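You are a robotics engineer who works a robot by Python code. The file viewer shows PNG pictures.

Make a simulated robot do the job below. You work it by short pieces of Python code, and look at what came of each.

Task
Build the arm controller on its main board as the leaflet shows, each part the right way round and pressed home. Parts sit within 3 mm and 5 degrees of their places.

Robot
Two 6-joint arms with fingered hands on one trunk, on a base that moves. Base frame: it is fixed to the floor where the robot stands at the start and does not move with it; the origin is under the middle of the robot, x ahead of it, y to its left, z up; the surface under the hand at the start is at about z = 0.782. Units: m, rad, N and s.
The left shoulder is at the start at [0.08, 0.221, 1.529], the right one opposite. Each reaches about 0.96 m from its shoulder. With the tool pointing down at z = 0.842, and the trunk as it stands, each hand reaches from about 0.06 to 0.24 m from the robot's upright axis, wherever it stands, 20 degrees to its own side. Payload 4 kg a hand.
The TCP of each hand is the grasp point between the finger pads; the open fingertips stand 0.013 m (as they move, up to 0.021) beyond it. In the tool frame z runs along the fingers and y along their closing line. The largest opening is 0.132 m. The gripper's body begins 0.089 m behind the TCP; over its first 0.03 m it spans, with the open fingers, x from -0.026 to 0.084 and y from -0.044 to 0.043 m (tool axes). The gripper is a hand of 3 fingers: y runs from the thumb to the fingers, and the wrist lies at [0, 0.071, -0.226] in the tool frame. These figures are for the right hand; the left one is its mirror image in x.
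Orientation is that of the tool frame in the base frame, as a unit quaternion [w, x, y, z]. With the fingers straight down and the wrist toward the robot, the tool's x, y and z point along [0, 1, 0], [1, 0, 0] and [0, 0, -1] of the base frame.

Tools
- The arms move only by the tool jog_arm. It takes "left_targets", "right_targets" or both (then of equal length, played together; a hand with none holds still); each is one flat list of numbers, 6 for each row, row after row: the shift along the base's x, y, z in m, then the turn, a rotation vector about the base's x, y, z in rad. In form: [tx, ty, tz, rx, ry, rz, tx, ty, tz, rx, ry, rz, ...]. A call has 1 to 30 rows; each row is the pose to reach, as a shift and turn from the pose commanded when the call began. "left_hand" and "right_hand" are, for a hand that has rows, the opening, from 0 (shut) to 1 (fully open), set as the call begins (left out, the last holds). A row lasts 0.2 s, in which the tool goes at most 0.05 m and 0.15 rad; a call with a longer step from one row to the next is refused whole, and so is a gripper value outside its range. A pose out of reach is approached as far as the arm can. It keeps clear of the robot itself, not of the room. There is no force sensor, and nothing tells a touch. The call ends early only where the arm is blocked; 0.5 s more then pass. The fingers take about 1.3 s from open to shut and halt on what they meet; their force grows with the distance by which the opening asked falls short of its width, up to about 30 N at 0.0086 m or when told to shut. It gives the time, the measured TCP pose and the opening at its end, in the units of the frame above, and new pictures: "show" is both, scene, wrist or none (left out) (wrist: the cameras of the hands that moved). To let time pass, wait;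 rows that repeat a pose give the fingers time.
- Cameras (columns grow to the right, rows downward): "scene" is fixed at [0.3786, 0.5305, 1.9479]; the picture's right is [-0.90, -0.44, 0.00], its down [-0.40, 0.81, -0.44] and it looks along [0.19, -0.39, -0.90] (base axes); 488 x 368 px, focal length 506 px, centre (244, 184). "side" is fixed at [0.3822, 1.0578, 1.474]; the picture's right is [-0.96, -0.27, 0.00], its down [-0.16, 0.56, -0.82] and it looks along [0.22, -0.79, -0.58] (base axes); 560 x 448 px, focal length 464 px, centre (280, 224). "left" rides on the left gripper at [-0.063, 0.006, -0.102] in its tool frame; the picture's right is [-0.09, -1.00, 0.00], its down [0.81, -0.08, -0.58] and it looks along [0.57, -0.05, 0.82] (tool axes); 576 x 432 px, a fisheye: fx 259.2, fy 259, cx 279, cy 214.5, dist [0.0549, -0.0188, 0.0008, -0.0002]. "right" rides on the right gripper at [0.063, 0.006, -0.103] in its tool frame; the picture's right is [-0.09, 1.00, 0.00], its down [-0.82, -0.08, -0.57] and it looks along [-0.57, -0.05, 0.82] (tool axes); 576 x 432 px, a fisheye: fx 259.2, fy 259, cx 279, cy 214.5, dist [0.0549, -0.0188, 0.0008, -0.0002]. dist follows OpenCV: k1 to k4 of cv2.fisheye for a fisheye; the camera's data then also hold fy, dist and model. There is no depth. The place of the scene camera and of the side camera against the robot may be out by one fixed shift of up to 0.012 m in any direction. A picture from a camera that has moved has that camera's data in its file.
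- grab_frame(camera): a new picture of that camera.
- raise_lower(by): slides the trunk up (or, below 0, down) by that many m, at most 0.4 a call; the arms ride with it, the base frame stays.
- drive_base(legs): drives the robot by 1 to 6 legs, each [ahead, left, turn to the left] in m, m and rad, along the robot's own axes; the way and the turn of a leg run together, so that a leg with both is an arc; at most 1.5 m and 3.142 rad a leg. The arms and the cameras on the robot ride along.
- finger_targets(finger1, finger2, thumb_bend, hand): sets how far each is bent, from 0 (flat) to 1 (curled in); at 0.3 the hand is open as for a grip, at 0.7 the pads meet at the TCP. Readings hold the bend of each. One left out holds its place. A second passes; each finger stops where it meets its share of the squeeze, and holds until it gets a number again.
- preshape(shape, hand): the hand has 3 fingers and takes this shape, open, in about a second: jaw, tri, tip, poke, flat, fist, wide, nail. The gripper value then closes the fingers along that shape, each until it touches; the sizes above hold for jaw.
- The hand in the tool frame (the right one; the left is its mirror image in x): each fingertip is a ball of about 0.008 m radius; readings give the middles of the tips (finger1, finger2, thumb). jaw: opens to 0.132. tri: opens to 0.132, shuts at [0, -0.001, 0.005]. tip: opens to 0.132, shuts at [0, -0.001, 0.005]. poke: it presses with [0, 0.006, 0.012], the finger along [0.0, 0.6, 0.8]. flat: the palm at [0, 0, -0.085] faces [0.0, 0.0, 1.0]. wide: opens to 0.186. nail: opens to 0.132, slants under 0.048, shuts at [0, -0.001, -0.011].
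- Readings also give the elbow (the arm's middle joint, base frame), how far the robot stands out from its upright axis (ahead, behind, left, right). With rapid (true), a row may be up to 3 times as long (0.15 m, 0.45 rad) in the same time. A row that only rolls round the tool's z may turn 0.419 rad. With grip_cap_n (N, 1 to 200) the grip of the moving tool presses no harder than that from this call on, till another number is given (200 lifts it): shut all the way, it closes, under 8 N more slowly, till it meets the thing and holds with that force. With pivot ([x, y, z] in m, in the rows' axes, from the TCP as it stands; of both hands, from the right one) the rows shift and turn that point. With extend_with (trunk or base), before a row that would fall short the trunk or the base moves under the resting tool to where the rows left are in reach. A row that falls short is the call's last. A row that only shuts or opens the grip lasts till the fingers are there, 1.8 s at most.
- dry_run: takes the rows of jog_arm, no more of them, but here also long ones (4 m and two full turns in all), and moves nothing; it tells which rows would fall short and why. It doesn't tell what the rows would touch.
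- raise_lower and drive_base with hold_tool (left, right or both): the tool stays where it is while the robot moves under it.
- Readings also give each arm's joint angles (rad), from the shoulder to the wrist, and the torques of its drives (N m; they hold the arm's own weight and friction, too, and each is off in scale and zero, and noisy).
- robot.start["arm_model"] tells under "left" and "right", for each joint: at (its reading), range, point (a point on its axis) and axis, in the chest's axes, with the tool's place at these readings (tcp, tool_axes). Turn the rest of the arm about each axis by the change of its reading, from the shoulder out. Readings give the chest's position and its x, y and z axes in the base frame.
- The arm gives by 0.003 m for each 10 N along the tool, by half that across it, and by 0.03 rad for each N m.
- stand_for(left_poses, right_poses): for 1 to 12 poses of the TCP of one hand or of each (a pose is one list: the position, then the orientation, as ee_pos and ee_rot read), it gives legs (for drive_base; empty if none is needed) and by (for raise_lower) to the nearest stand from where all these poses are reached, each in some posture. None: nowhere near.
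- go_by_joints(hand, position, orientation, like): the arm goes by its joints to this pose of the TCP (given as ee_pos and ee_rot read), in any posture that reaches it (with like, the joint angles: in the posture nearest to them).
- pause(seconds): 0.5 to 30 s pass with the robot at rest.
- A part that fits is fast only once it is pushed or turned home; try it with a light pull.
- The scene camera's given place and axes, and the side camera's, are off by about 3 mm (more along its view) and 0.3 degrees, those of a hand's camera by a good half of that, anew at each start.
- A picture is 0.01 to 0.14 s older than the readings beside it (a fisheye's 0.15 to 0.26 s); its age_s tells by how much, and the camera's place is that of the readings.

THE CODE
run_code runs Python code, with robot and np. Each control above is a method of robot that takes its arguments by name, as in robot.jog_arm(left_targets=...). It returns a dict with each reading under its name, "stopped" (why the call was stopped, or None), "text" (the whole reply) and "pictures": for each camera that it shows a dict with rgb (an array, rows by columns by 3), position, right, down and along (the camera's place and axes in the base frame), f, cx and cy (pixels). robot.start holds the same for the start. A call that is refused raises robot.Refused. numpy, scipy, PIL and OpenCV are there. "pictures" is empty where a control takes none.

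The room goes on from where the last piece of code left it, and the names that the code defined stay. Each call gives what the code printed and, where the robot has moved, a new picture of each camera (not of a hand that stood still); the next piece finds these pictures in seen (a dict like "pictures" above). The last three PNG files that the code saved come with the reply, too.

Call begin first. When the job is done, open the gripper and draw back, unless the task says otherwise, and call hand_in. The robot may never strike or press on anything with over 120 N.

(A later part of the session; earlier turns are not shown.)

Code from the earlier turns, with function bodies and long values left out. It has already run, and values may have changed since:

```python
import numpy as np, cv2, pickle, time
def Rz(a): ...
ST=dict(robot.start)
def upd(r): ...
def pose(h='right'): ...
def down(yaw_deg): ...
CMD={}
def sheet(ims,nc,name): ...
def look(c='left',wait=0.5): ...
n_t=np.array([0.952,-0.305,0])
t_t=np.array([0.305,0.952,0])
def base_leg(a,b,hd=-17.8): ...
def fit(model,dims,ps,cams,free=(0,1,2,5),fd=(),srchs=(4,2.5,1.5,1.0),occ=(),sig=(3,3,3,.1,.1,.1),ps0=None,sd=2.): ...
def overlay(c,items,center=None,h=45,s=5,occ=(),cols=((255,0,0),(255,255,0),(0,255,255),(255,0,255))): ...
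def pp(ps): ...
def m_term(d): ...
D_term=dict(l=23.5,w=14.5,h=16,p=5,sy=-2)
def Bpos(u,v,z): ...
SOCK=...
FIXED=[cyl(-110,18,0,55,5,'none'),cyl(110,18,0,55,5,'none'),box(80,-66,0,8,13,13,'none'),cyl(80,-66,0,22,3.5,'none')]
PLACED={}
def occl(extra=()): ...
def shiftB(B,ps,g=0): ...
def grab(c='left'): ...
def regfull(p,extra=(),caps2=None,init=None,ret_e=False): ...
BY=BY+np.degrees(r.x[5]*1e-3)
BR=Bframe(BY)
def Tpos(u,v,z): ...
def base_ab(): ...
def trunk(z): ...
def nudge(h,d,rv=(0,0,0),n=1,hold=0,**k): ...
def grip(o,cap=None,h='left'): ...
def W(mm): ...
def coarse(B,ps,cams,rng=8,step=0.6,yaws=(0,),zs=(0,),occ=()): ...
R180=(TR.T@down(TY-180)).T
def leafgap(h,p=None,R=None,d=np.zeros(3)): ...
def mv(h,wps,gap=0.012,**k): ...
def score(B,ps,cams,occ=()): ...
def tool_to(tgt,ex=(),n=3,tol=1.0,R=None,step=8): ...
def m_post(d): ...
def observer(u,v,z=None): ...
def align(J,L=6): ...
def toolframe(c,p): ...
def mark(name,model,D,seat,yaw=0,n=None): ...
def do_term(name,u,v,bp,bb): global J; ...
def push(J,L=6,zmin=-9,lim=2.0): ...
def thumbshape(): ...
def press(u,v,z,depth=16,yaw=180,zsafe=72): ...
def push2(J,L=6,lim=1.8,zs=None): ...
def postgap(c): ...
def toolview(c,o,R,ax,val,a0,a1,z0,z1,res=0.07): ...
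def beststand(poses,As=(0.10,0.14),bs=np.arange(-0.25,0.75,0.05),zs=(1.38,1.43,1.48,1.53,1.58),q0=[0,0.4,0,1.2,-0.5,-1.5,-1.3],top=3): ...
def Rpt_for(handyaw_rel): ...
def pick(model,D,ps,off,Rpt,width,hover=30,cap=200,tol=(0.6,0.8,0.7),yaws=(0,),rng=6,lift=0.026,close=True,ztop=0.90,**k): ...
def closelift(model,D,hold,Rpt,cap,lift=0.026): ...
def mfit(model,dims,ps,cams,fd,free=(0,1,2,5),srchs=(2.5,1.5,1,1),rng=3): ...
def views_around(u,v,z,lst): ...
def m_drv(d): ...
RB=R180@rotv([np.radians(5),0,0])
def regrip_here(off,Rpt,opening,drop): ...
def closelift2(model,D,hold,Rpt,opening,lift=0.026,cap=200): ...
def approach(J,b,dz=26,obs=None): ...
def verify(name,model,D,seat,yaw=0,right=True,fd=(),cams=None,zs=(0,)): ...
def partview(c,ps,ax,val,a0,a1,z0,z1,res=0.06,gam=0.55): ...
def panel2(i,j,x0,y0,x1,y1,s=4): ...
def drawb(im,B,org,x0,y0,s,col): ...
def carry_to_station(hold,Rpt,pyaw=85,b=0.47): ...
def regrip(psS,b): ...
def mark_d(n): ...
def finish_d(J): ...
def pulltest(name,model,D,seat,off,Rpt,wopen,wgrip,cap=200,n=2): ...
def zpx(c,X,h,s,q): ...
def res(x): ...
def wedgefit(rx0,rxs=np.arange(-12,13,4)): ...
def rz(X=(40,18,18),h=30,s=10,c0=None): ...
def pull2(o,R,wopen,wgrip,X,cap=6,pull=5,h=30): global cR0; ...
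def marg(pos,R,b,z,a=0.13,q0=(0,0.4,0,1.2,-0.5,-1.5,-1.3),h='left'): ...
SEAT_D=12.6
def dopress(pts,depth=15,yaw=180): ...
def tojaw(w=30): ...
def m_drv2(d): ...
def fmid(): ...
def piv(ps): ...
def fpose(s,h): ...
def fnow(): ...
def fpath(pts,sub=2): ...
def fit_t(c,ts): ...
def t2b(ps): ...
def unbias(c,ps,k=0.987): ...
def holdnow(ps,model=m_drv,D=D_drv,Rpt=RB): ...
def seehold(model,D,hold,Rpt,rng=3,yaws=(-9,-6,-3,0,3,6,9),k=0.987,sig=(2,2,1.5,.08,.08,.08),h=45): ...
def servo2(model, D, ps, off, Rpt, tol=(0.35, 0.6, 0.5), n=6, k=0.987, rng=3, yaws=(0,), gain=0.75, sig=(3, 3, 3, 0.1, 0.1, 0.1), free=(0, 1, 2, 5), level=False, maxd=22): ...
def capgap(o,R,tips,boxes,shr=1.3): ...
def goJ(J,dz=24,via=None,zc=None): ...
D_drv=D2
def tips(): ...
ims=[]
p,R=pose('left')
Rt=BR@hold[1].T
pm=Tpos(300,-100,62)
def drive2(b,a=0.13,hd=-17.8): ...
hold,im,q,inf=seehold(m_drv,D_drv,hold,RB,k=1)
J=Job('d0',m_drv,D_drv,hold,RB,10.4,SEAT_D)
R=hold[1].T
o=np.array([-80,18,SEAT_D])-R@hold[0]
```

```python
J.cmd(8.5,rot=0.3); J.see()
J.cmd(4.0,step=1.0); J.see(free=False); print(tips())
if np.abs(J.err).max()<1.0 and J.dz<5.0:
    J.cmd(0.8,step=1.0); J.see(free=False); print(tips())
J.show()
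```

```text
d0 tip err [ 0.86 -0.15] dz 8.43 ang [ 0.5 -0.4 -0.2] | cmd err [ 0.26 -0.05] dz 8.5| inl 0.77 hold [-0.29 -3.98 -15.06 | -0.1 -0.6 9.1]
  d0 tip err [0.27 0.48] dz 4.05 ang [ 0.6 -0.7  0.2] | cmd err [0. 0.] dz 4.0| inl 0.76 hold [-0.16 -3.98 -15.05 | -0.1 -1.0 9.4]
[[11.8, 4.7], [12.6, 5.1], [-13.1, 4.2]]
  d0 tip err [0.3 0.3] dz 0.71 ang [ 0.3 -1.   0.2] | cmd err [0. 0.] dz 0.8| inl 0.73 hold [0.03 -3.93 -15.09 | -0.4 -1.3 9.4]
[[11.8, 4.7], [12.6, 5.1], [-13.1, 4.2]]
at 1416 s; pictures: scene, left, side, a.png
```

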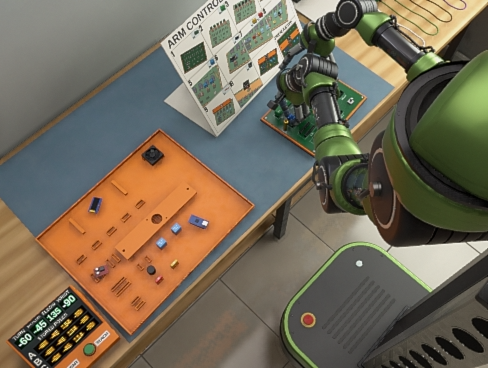

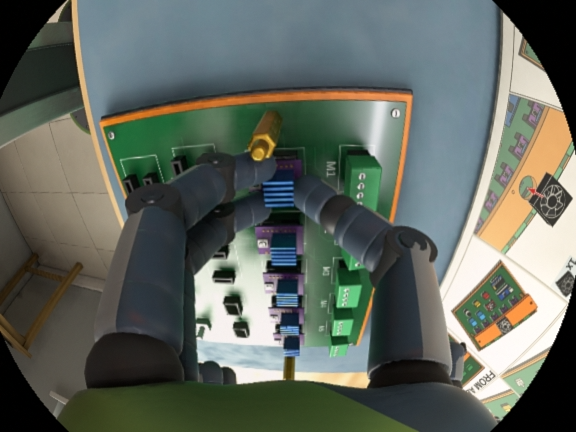

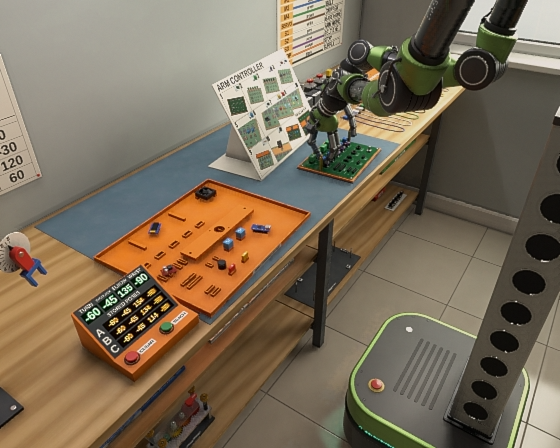

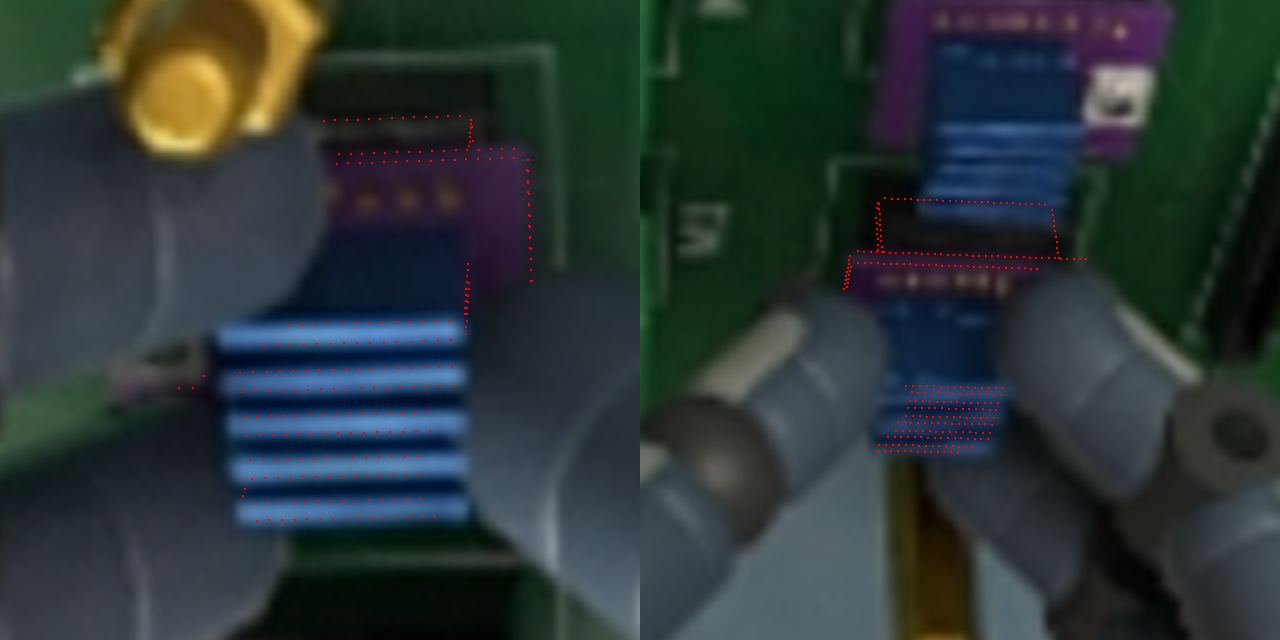

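```python
grip(W(19),8); upd(robot.pause(seconds=1.0)); nudge('left',[0,0,0.008],n=4)
ps,cams=verify('d0',m_drv,D_drv,SEAT_D,zs=(0,4,8)); assert abs(ps[2]-SEAT_D)<1.5
nudge('left',[0,0,0.03],n=4); grip(W(25),200); mark_d('d0')
dopress([(-80,21,26)])
ps,cams=verify('d0',m_drv,D_drv,SEAT_D); verify('d1',m_drv,D_drv,SEAT_D,cams=cams)
tojaw()
```

```text
VERIFY d0 off [0.29 0.22 0.10 | 0.9 -0.9 0.4] {'n': 613, 'inl': 0.78, 'med': 0.19} sc 0.66 
press -80 21 dtorque [-6.6 -7.6] thumb [  0.1 -31.3   2.2]
VERIFY d0 off [-0.03 0.10 0.13 | 0.0 -0.4 0.2] {'n': 720, 'inl': 0.71, 'med': 0.24} sc 0.65 
VERIFY d1 off [0.20 0.31 0.76 | 0.4 -0.5 1.5] {'n': 377, 'inl': 0.62, 'med': 0.19} sc 0.51
at 1443 s; pictures: scene, left, side
```

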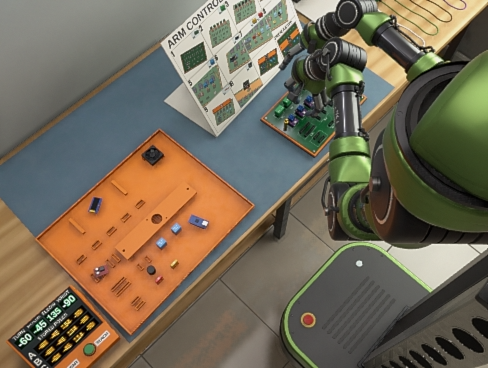

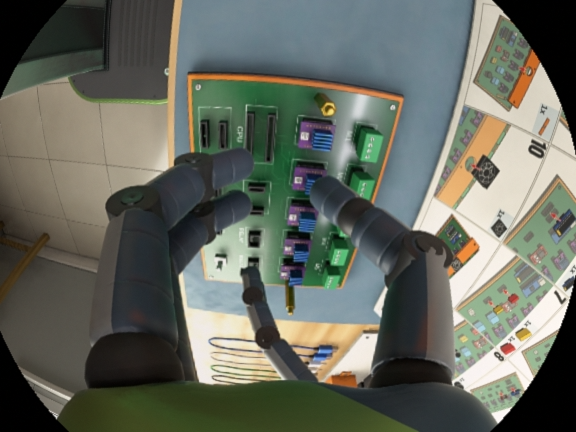

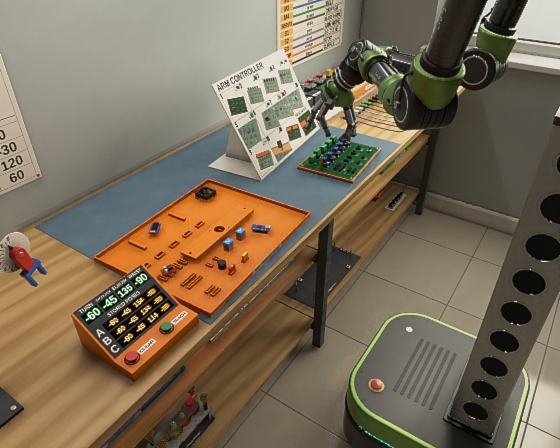

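```python
R=RB.T; ims=[]
for u in(-80,-40,0):
    o=np.array([u,18,SEAT_D])-R@np.array([-0.4,3.4,15.8])
    if u==0: nudge('left',[0,0,0.02],n=2); observer(-20,62)
    ims+=pull2(o,R,19,8.5,(u,18,18),h=22)
    ps,cams=verify('d%d'%((u+80)//40),m_drv,D_drv,SEAT_D,zs=(0,3,24)); assert abs(ps[2]-SEAT_D)<1.5
sheet([ims[i] for i in(0,2,4,1,3,5)],3,'a.png')
```

```text
pull: width 0.0099 0.0082 hand rose 3.1 of 5.0 dtorque [0.1 0.6]
VERIFY d0 off [0.06 0.10 0.12 | 0.9 -0.6 0.7] {'n': 634, 'inl': 0.76, 'med': 0.25} sc 0.63 
pull: width 0.0112 0.0104 hand rose 3.5 of 5.0 dtorque [3.2 1.7]
VERIFY d1 off [0.12 0.15 0.41 | 0.9 -0.9 0.5] {'n': 643, 'inl': 0.72, 'med': 0.21} sc 0.61 
pull: width 0.0101 0.01 hand rose 4.4 of 5.0 dtorque [2.2 1.5]
VERIFY d2 off [0.13 -0.12 0.20 | 0.1 -0.5 -0.5] {'n': 639, 'inl': 0.71, 'med': 0.28} sc 0.61
at 1502 s; pictures: scene, right, left, side, a.png
```

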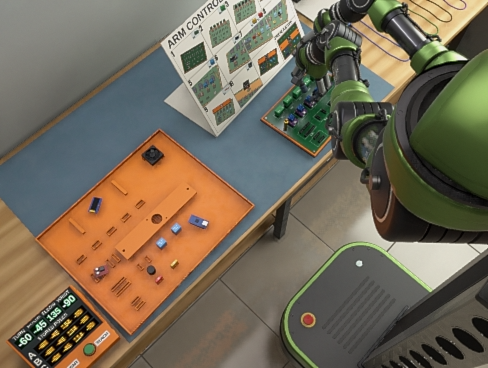

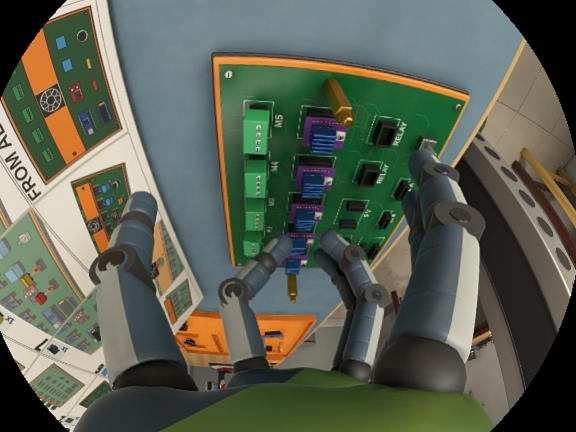

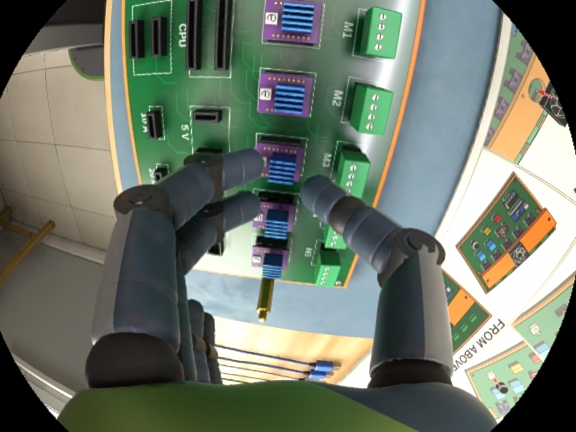

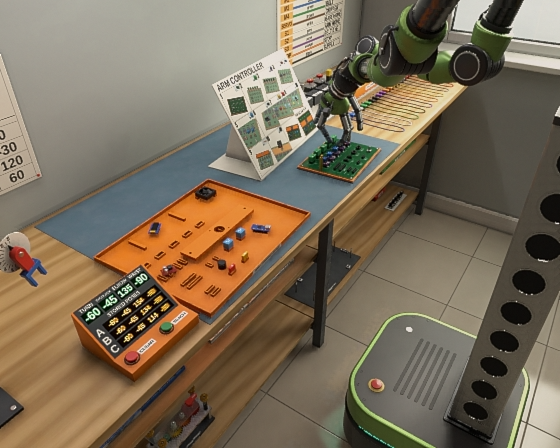

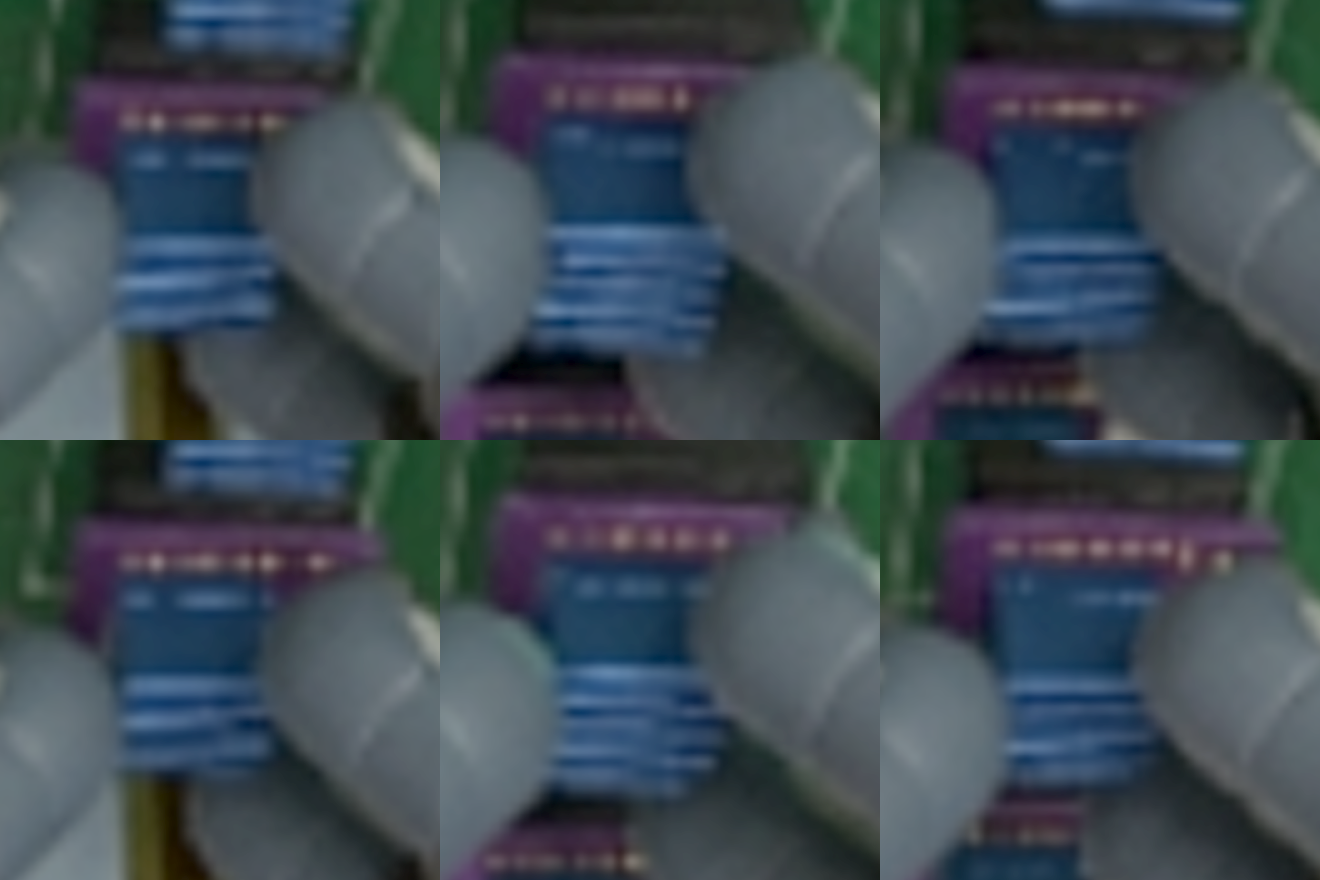

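```python
nudge('left',[0,0,0.02],n=2); trunk(1.44)
R=R180.T; ims=[]
for u in(0,-40,-80):
    o=np.array([u+0.4,62.1,23.5]); print(capgap(o,R,[[-.012,.019,.005],[.012,.019,.005],[0,-.02,.004]],[b for k,v in PLACED.items() if k!='t%d'%((u+80)//40) for b in v]+FIXED))
    ims+=pull2(o,R,22,10,(u,62,18),h=22,pull=4)
    ps,cams=verify('t%d'%((u+80)//40),m_term,D_term,24.1,zs=(0,3)); assert abs(ps[2]-24.1)<1.5
sheet([ims[i] for i in(0,2,4,1,3,5)],3,'a.png')
```

```text
[ 0.8  1.2 22.7]
pull: width 0.0149 0.0139 hand rose 0.3 of 4.0 dtorque [1.7 1.5]
VERIFY t2 off [0.63 -0.10 -0.52 | 2.6 1.7 -0.1] {'n': 332, 'inl': 0.72, 'med': 0.22} sc 0.65 
[ 0.8  1.2 22.7]
pull: width 0.0149 0.0129 hand rose 3.4 of 4.0 dtorque [4.5 2.8]
VERIFY t1 off [0.26 1.01 0.88 | -2.9 1.7 0.8] {'n': 397, 'inl': 0.71, 'med': 0.27} sc 0.65 
[ 0.8  1.2 22.7]
pull: width 0.0135 0.0134 hand rose -0.2 of 4.0 dtorque [3.2 2.7]
VERIFY t0 off [0.09 0.13 -0.09 | 0.3 0.6 -0.6] {'n': 344, 'inl': 0.84, 'med': 0.23} sc 0.66
at 1558 s; pictures: scene, left, side, a.png
```

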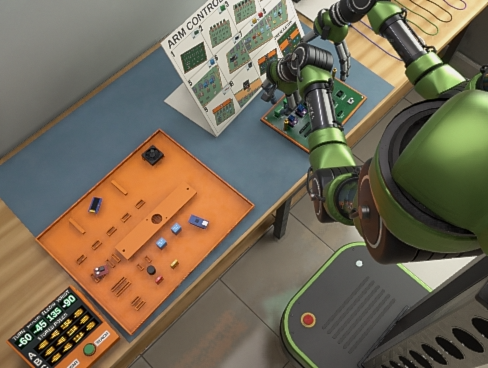

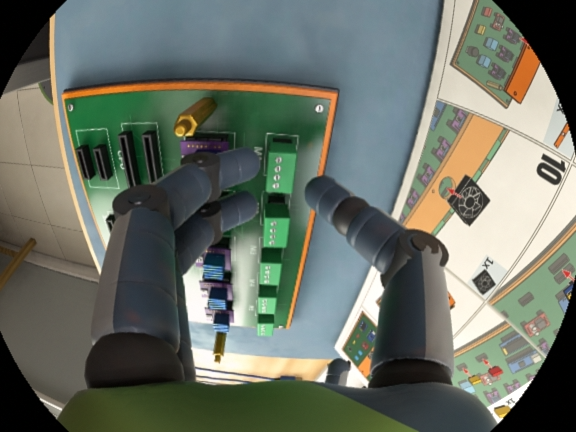

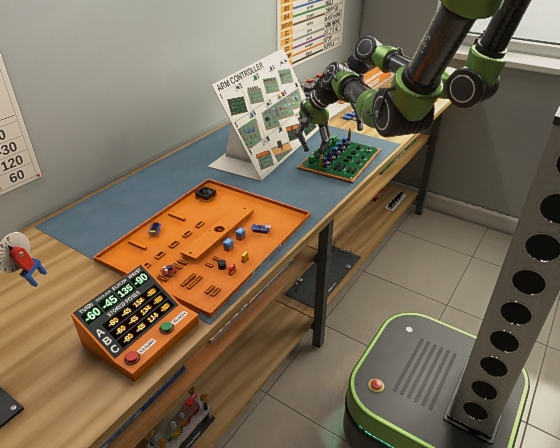

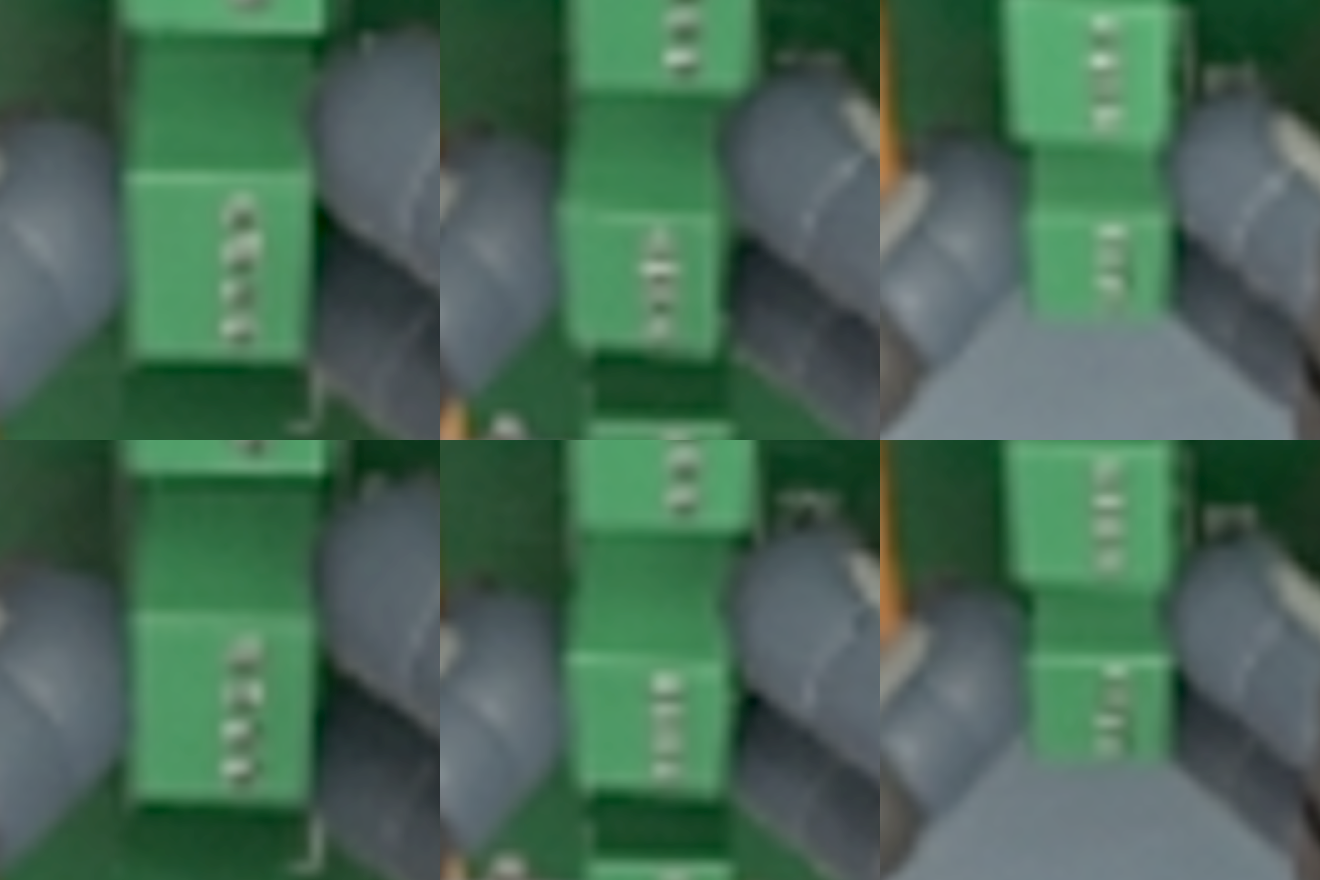

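```python
def survey(pts,yaw=180,z=62,wait=0.5):
    out=[]
    for u,v in pts:
        p,R0=pose('left'); mv('left',[(p*[1,1,0]+[0,0,max(p[2],Bpos(0,0,z)[2])],R0),(Bpos(u,v,z),down(BY-yaw))]); out.append(regfull(look()))
    return out
nudge('left',[0,0,0.025],n=3); grip(W(70))
observer(-40,100)
cs=survey([(-25,62),(15,62),(55,62)],z=75); cr=regfull(grab('right'),caps2=cs[-1]['caps']); cs.append(cr)
ims=[]
for k in range(4):
    ps,_=verify('t%d'%k,m_term,D_term,24.1,cams=cs)
sheet([overlay(c,[(m_term(D_term),np.array([u,62.1,24.1,0,0,0])) for u in(-80,-40,0,40)],center=np.array([-30,62,15.]),h=75,s=4) for c in cs],2,'a.png')
```

```text
Traceback (most recent call last):
  File "code153", line 9, in <module>
    cs=survey([(-25,62),(15,62),(55,62)],z=75); cr=regfull(grab('right'),caps2=cs[-1]['caps']); cs.append(cr)
  File "code153", line 5, in survey
    p,R0=pose('left'); mv('left',[(p*[1,1,0]+[0,0,max(p[2],Bpos(0,0,z)[2])],R0),(Bpos(u,v,z),down(BY-yaw))]); out.append(regfull(look()))
                       ~~^^^^^^^^^^^^^^^^^^^^^^^^^^^^^^^^^^^^^^^^^^^^^^^^^^^^^^^^^^^^^^^^^^^^^^^^^^^^^^^^^^^
AssertionError: clock: 1566.2
left_ee_pos: [0.6107, -0.3229, 0.8669]
left_ee_rot: [0.001, -0.619, 0.785, 0.001]
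left_grip_width: 0.0702
left_shape: jaw
left_bend: [0.49, 0.49, 0.49]
left_fingertips: [[-0.0123, 0.043, 0.007], [0.0119, 0.043, 0.0046], [-0.0002, -0.0445, 0.0047]]
left_joint angles: [-0.833, 0.672, 0.0, 0.782, -0.618, -1.07, -2.035]
left_joint torques: [0.18, 21.16, -0.8, 7.42, -0.51, 0.21, -0.03]
left_elbow: [0.4052, -0.0008, 1.1715]
left hand out of reach, approached as far as the arm can: row 2 (row 2: the arm would meet the other arm; short by 0.004 m and 0.0 rad)
right_ee_pos: [0.6284, -0.3552, 0.8696]
right_ee_rot: [0.089, -0.68, 0.723, 0.084]
right_grip_width: 0.1312
right_shape: jaw
right_bend: [0.3, 0.3, 0.3]
right_fingertips: [[0.0123, 0.074, 0.0051], [-0.0124, 0.0742, 0.0053], [-0.0003, -0.0747, 0.0037]]
right_joint angles: [0.206, 0.194, 0.0, 1.511, 0.513, -1.169, 2.7]
right_joint torques: [-1.72, 12.12, -2.63, 7.61, 0.62, 0.58, -0.19]
right_elbow: [0.2556, -0.2345, 1.0808]
left joints allow a turn about the tool's z of: [0.698, 0.0]
trunk travel left (down, up): [-0.693, 0.147]
robot x, y, heading: [0.1502, 0.0539, -0.313]
stands out: [0.667, 0.29, 0.32, 0.377]
chest position: [0.1542, 0.0531, 1.4424]
chest axes: [[0.9514, -0.3079, -0.0026], [0.308, 0.9514, 0.0014], [0.002, -0.0022, 1.0]]
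at 1566 s; pictures: scene, right, left, side
```

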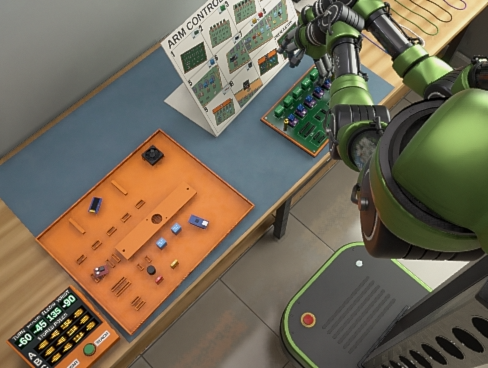

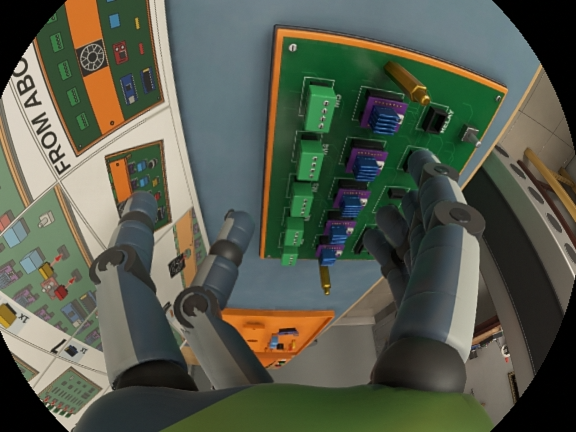

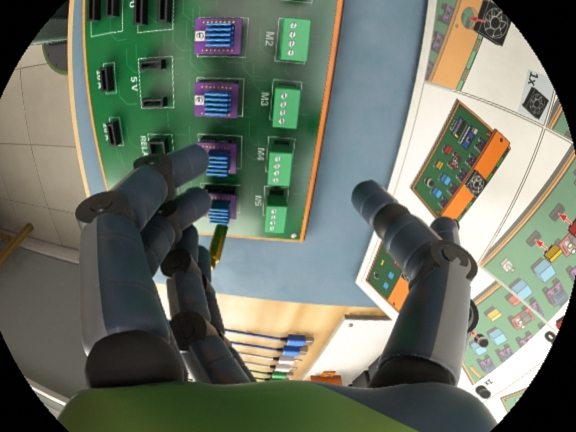

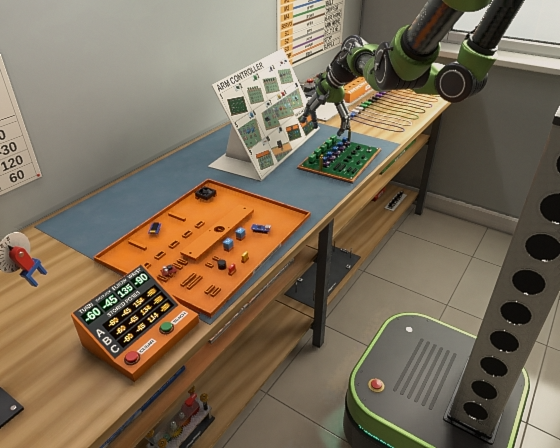

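```python
cs=survey([(15,62),(-25,62),(-65,62)],z=75); cr=regfull(grab('right'),caps2=cs[-1]['caps']); cs.append(cr)
for k in range(4):
    ps,_=verify('t%d'%k,m_term,D_term,24.1,cams=cs)
sheet([overlay(c,[(m_term(D_term),np.array([u,62.1,24.1,0,0,0])) for u in(-80,-40,0,40)],center=np.array([-30,62,15.]),h=75,s=4,cols=((255,0,0),)) for c in cs],2,'a.png')
```

```text
VERIFY t0 off [0.20 0.11 -0.46 | 0.2 0.3 -0.0] {'n': 538, 'inl': 0.78, 'med': 0.22} sc 0.68 
VERIFY t1 off [0.21 0.80 1.80 | -2.0 -1.4 1.1] {'n': 786, 'inl': 0.72, 'med': 0.29} sc 0.64 
VERIFY t2 off [0.23 -0.05 0.05 | 1.6 -1.9 0.4] {'n': 712, 'inl': 0.76, 'med': 0.24} sc 0.68 
VERIFY t3 off [0.05 -0.08 0.01 | -0.0 -1.3 1.0] {'n': 739, 'inl': 0.81, 'med': 0.19} sc 0.73
at 1571 s; pictures: scene, left, side, a.png
```

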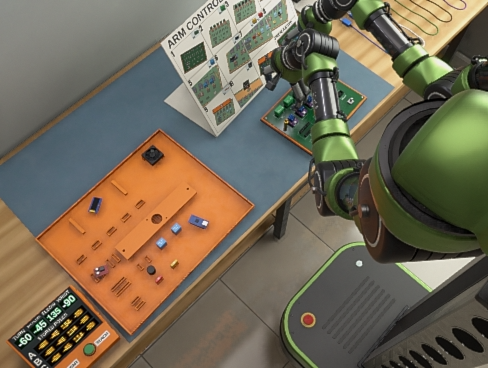

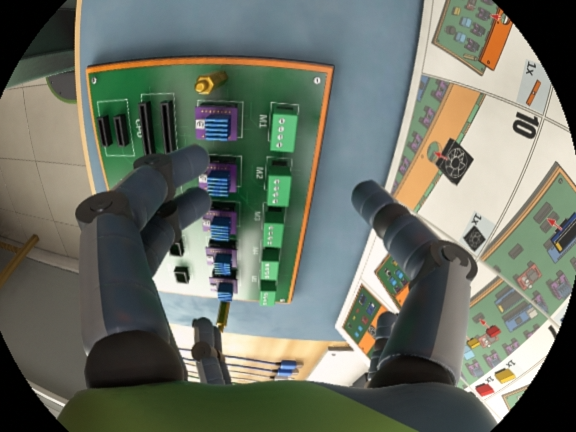

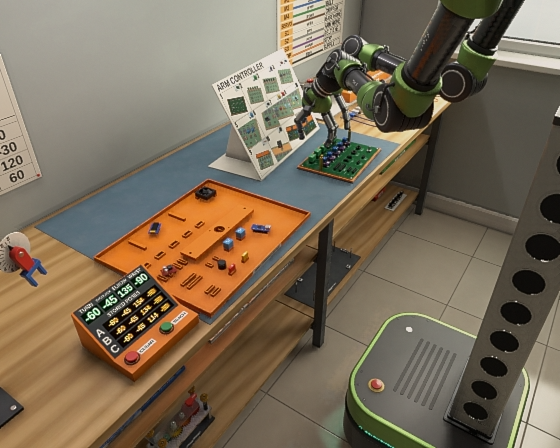

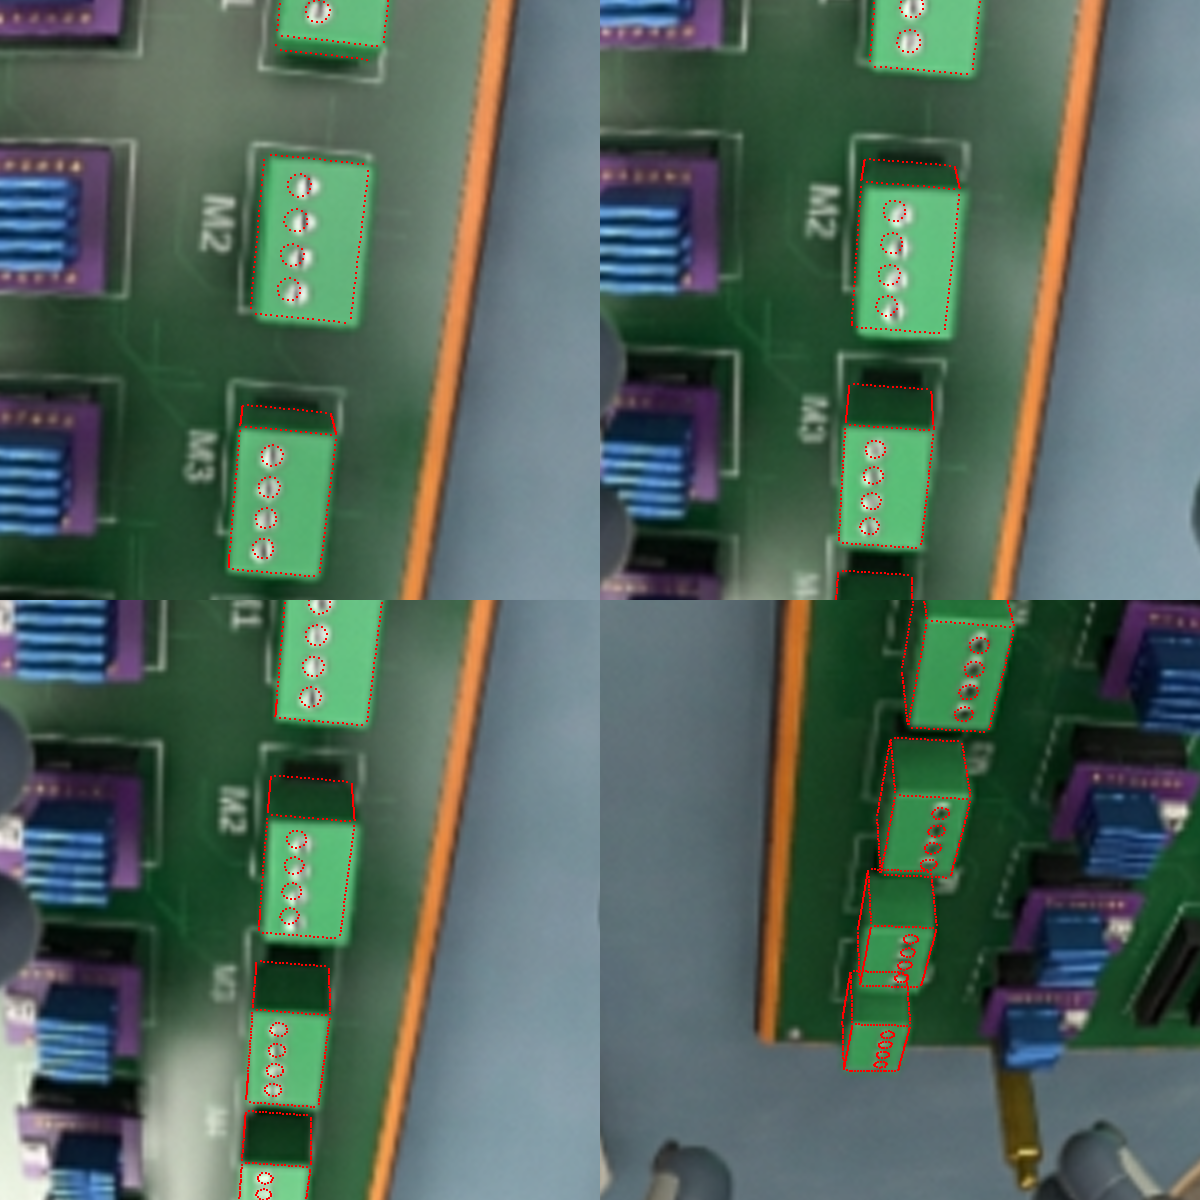

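```python
dopress([(-40,62.5,25),(0,63,24.1)],depth=16)
tojaw(70)
cs=survey([(15,62),(-25,62),(-65,62)],z=75); cr=regfull(grab('right'),caps2=cs[-1]['caps']); cs.append(cr)
for k in range(4):
    ps,_=verify('t%d'%k,m_term,D_term,24.1,cams=cs)
sheet([overlay(c,[(m_term(D_term),np.array([u,62.1,24.1,0,0,0])) for u in(-80,-40,0,40)],center=np.array([-30,62,15.]),h=75,s=4,cols=((255,0,0),)) for c in cs],2,'a.png')
```

```text
press -40 62.5 dtorque [-6.3 -4.9] thumb [ -0.1 -43.3   3.4]
press 0 63 dtorque [-10.   -7.2] thumb [  0.7 -42.5   1.7]
VERIFY t0 off [0.13 0.09 -0.42 | -0.2 0.3 0.1] {'n': 606, 'inl': 0.77, 'med': 0.23} sc 0.69 
VERIFY t1 off [0.02 3.87 0.70 | -10.6 -0.6 0.2] {'n': 769, 'inl': 0.74, 'med': 0.24} sc 0.71 
VERIFY t2 off [0.21 0.10 -0.01 | -0.5 -1.5 -0.2] {'n': 807, 'inl': 0.78, 'med': 0.22} sc 0.70 
VERIFY t3 off [0.03 -0.10 0.07 | -0.1 -1.3 1.1] {'n': 741, 'inl': 0.79, 'med': 0.19} sc 0.72
at 1607 s; pictures: scene, side, a.png
```

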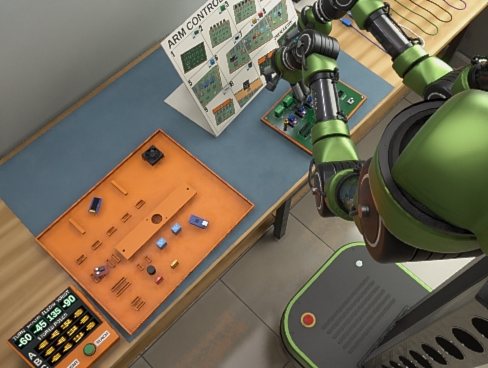

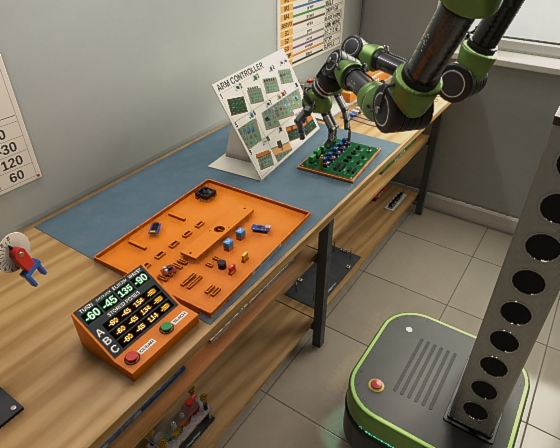

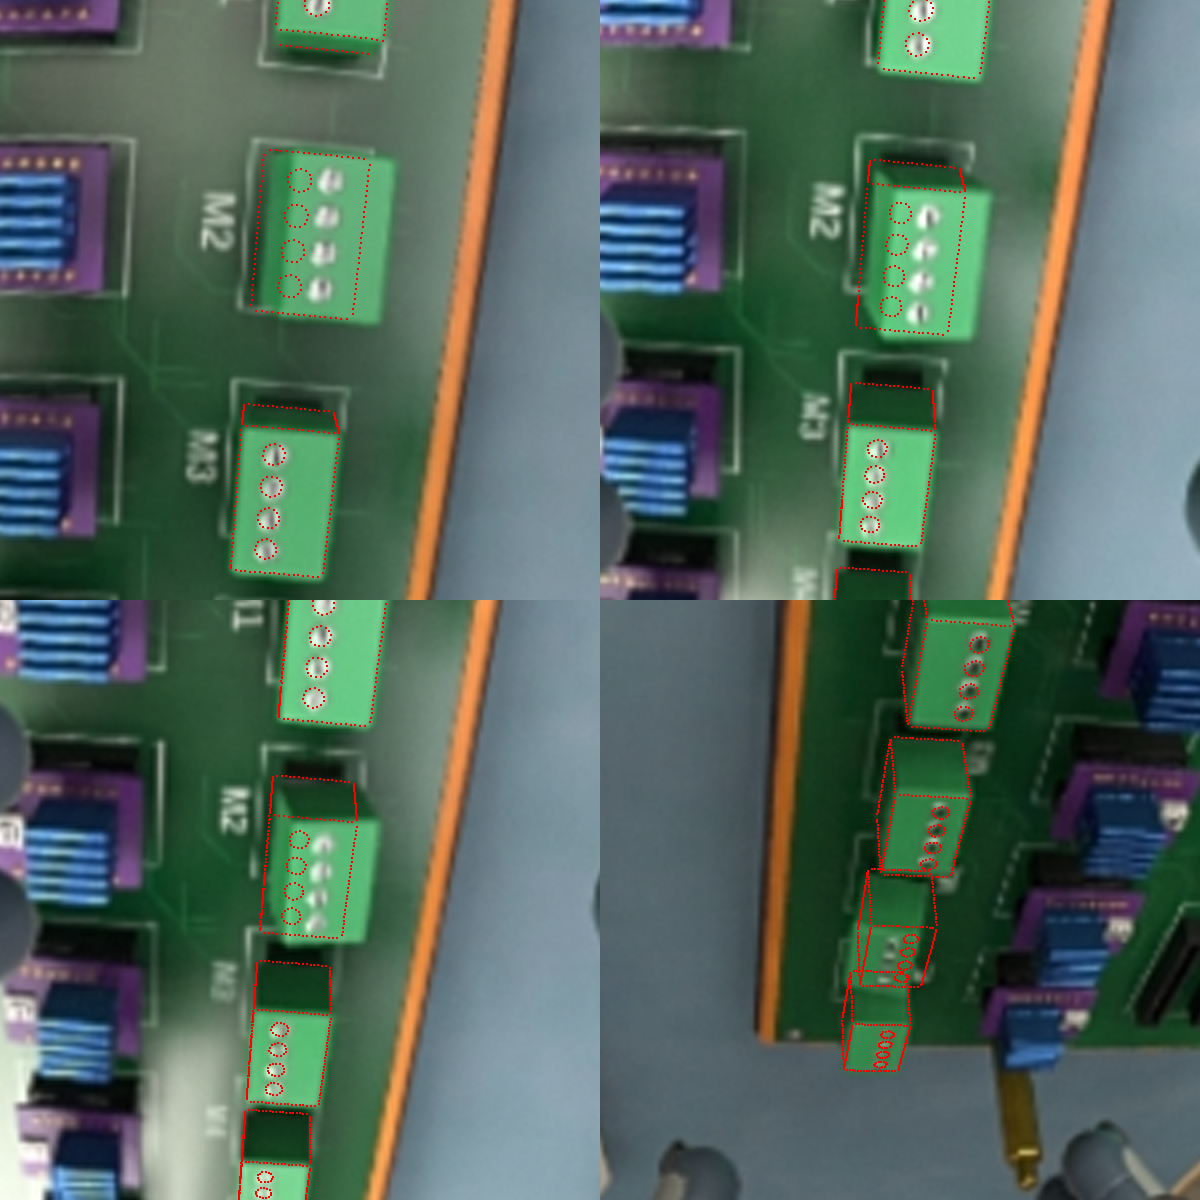

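```python
observer(-30,62)
p,R=pose('left'); mv('left',[(p*[1,1,0]+[0,0,Bpos(0,0,95)[2]],R)]); thumbshape(); print(tips())
def thumb_over(u,v,z,yaw=180,zsafe=72,h=3):
    R=BR.T@down(BY-yaw); tp=np.array(ST['left_fingertips'][2])*1000; tp[0]=0; cp_=tp+[0,-3,12]; o=np.array([u,v,z])-R@cp_
    p,R0=pose('left'); zz=max(zsafe,o[2]+20)
    mv('left',[(p*[1,1,0]+[0,0,max(p[2],Bpos(0,0,zz)[2])],R0),(Bpos(o[0],o[1],zz),BR@R),(Bpos(*(o+[0,0,12])),BR@R)],step=0.02)
    tool_to(o+[0,0,h],n=3,tol=0.6,R=R)
def watchp(name,model,D,ps,h=35,s=6):
    keep=PLACED.pop(name,None); ex=shiftB(model(D),ps,1.5)
    cl=regfull(look(),ex); cr=regfull(grab('right'),ex,caps2=cl['caps']); cams=[cl,cr]; B=model(D); best=None
    for rx in(0,0.06,-0.06):
        p=ps+[0,-rx*20,0,rx,0,0]; p=coarse(B,p,cams,2,0.5,zs=(0,-1),occ=occl()); q,_,inf=fit(model,D,p,cams,free=(0,1,2,3,4,5),sig=(1,2,2,.08,.03,.03),srchs=(2,1.3,1),occ=occl()); sc=score(B,q,cams,occl())
        if best is None or sc>best[0]: best=(sc,q)
    if keep is not None: PLACED[name]=keep
    o,R=toolframe(cl,cl['raw']); th=o+R@np.array(ST['left_fingertips'][2])*1000
    print(name,pp(best[1]),'sc %.2f'%best[0],'thumb',th.round(1),tips()[2],'tool',o.round(1),'tq',np.array(ST['left_joint torques'])[[1,3]])
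    return best[1],[overlay(c,[(B,best[1])],h=h,s=s) for c in cams]
pt=np.array([-40,66,24.8,np.radians(-10.6),0,0])
thumb_over(-40,62,25.6); pt,ims=watchp('t1',m_term,D_term,pt)
nudge('left',BR@np.array([0,0,-5])/1000,n=5); pt,im=watchp('t1',m_term,D_term,pt); ims+=im
nudge('left',BR@np.array([0,-4,-1])/1000,n=5); pt,im=watchp('t1',m_term,D_term,pt); ims+=im
sheet([ims[i] for i in(0,2,4,1,3,5)],3,'a.png')
```

```text
[[-21.6, -44.4], [-22.6, -44.2], [-32.0, 4.2]]
t1 [-40.19 65.99 24.73 | -10.3 -0.2 0.9] sc 0.65 thumb [-40.8  59.3  40.7] [-32.0, 4.2] tool [-40.2  27.3  44.9] tq [16.68  7.86]
t1 [-39.94 65.26 24.87 | -8.4 0.4 0.5] sc 0.61 thumb [-39.4  56.9  37.6] [-30.4, 4.5] tool [-39.9  26.4  42. ] tq [14.24  6.49]
t1 [-40.30 63.00 25.09 | -7.5 -0.8 0.4] sc 0.42 thumb [-40.3  59.6  36. ] [-37.0, 3.6] tool [-40.6  22.6  39.6] tq [15.06  6.68]
at 1622 s; pictures: scene, right, left, side, a.png
```

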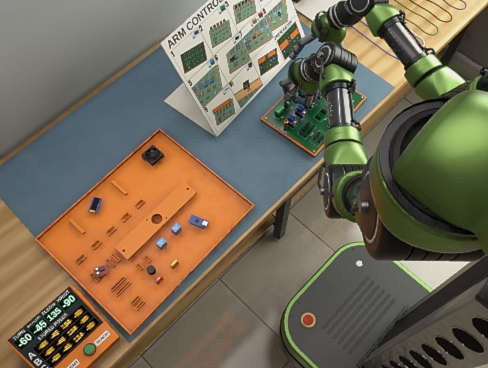

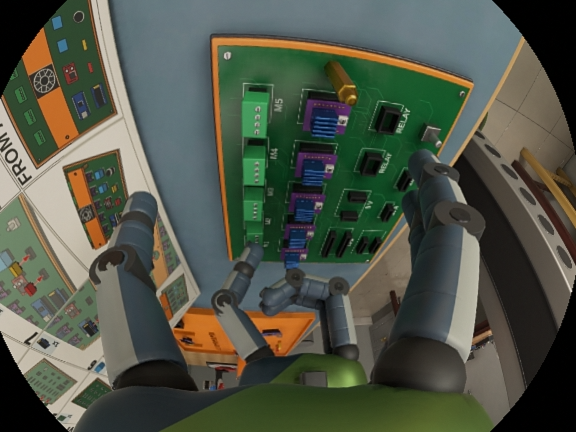

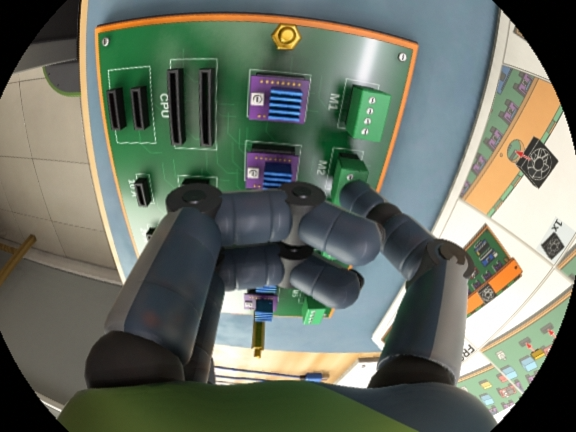

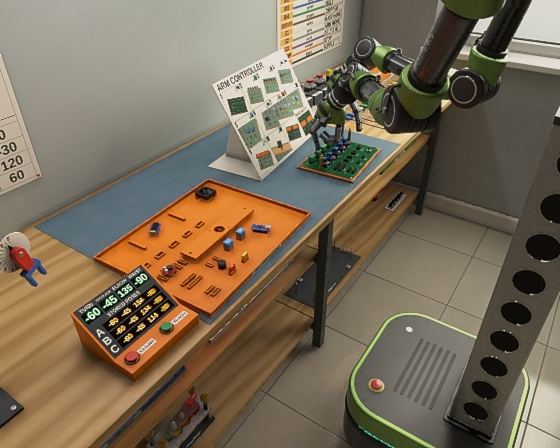

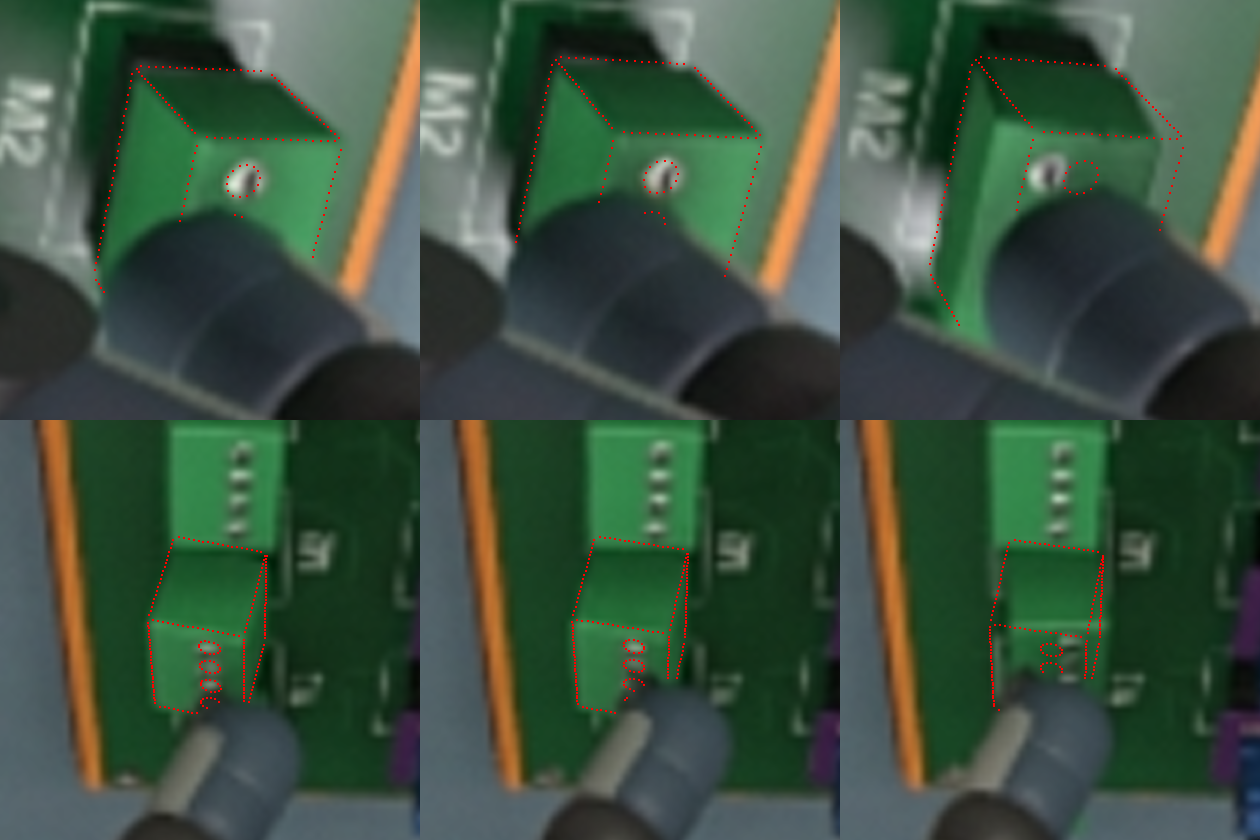

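```python
pt=np.array([-40,62.1,24.3,0,0,0]); pt,ims=watchp('t1',m_term,D_term,pt)
for d in((0,0.5,-4),(0,0.5,-4),(0,0,-4)):
    nudge('left',BR@np.array(d)/1000,n=5); pt,im=watchp('t1',m_term,D_term,pt); ims+=im
    if abs(pt[1]-62.1)>1.2: break
n=len(ims); sheet([ims[i] for i in list(range(0,n,2))+list(range(1,n,2))],n//2,'a.png')
```

```text
t1 [-39.56 60.70 23.82 | 4.4 0.7 -0.1] sc 0.60 thumb [-40.3  60.   36.4] [-36.3, 4.7] tool [-40.4  23.7  40.9] tq [14.65  6.52]
t1 [-39.29 62.60 23.38 | -0.6 0.9 -0.3] sc 0.71 thumb [-40.6  61.4  35.1] [-36.6, 5.0] tool [-39.9  24.7  39.6] tq [11.85  4.19]
t1 [-39.46 62.95 23.52 | -1.7 1.0 -0.1] sc 0.66 thumb [-40.2  61.2  35.5] [-35.5, 4.1] tool [-39.9  25.7  38.9] tq [9.85 2.64]
t1 [-39.87 63.03 24.33 | -2.3 0.1 -0.3] sc 0.74 thumb [-40.2  62.   35. ] [-35.5, 4.1] tool [-39.8  26.4  37.9] tq [6.54 0.38]
at 1628 s; pictures: scene, left, side, a.png
```

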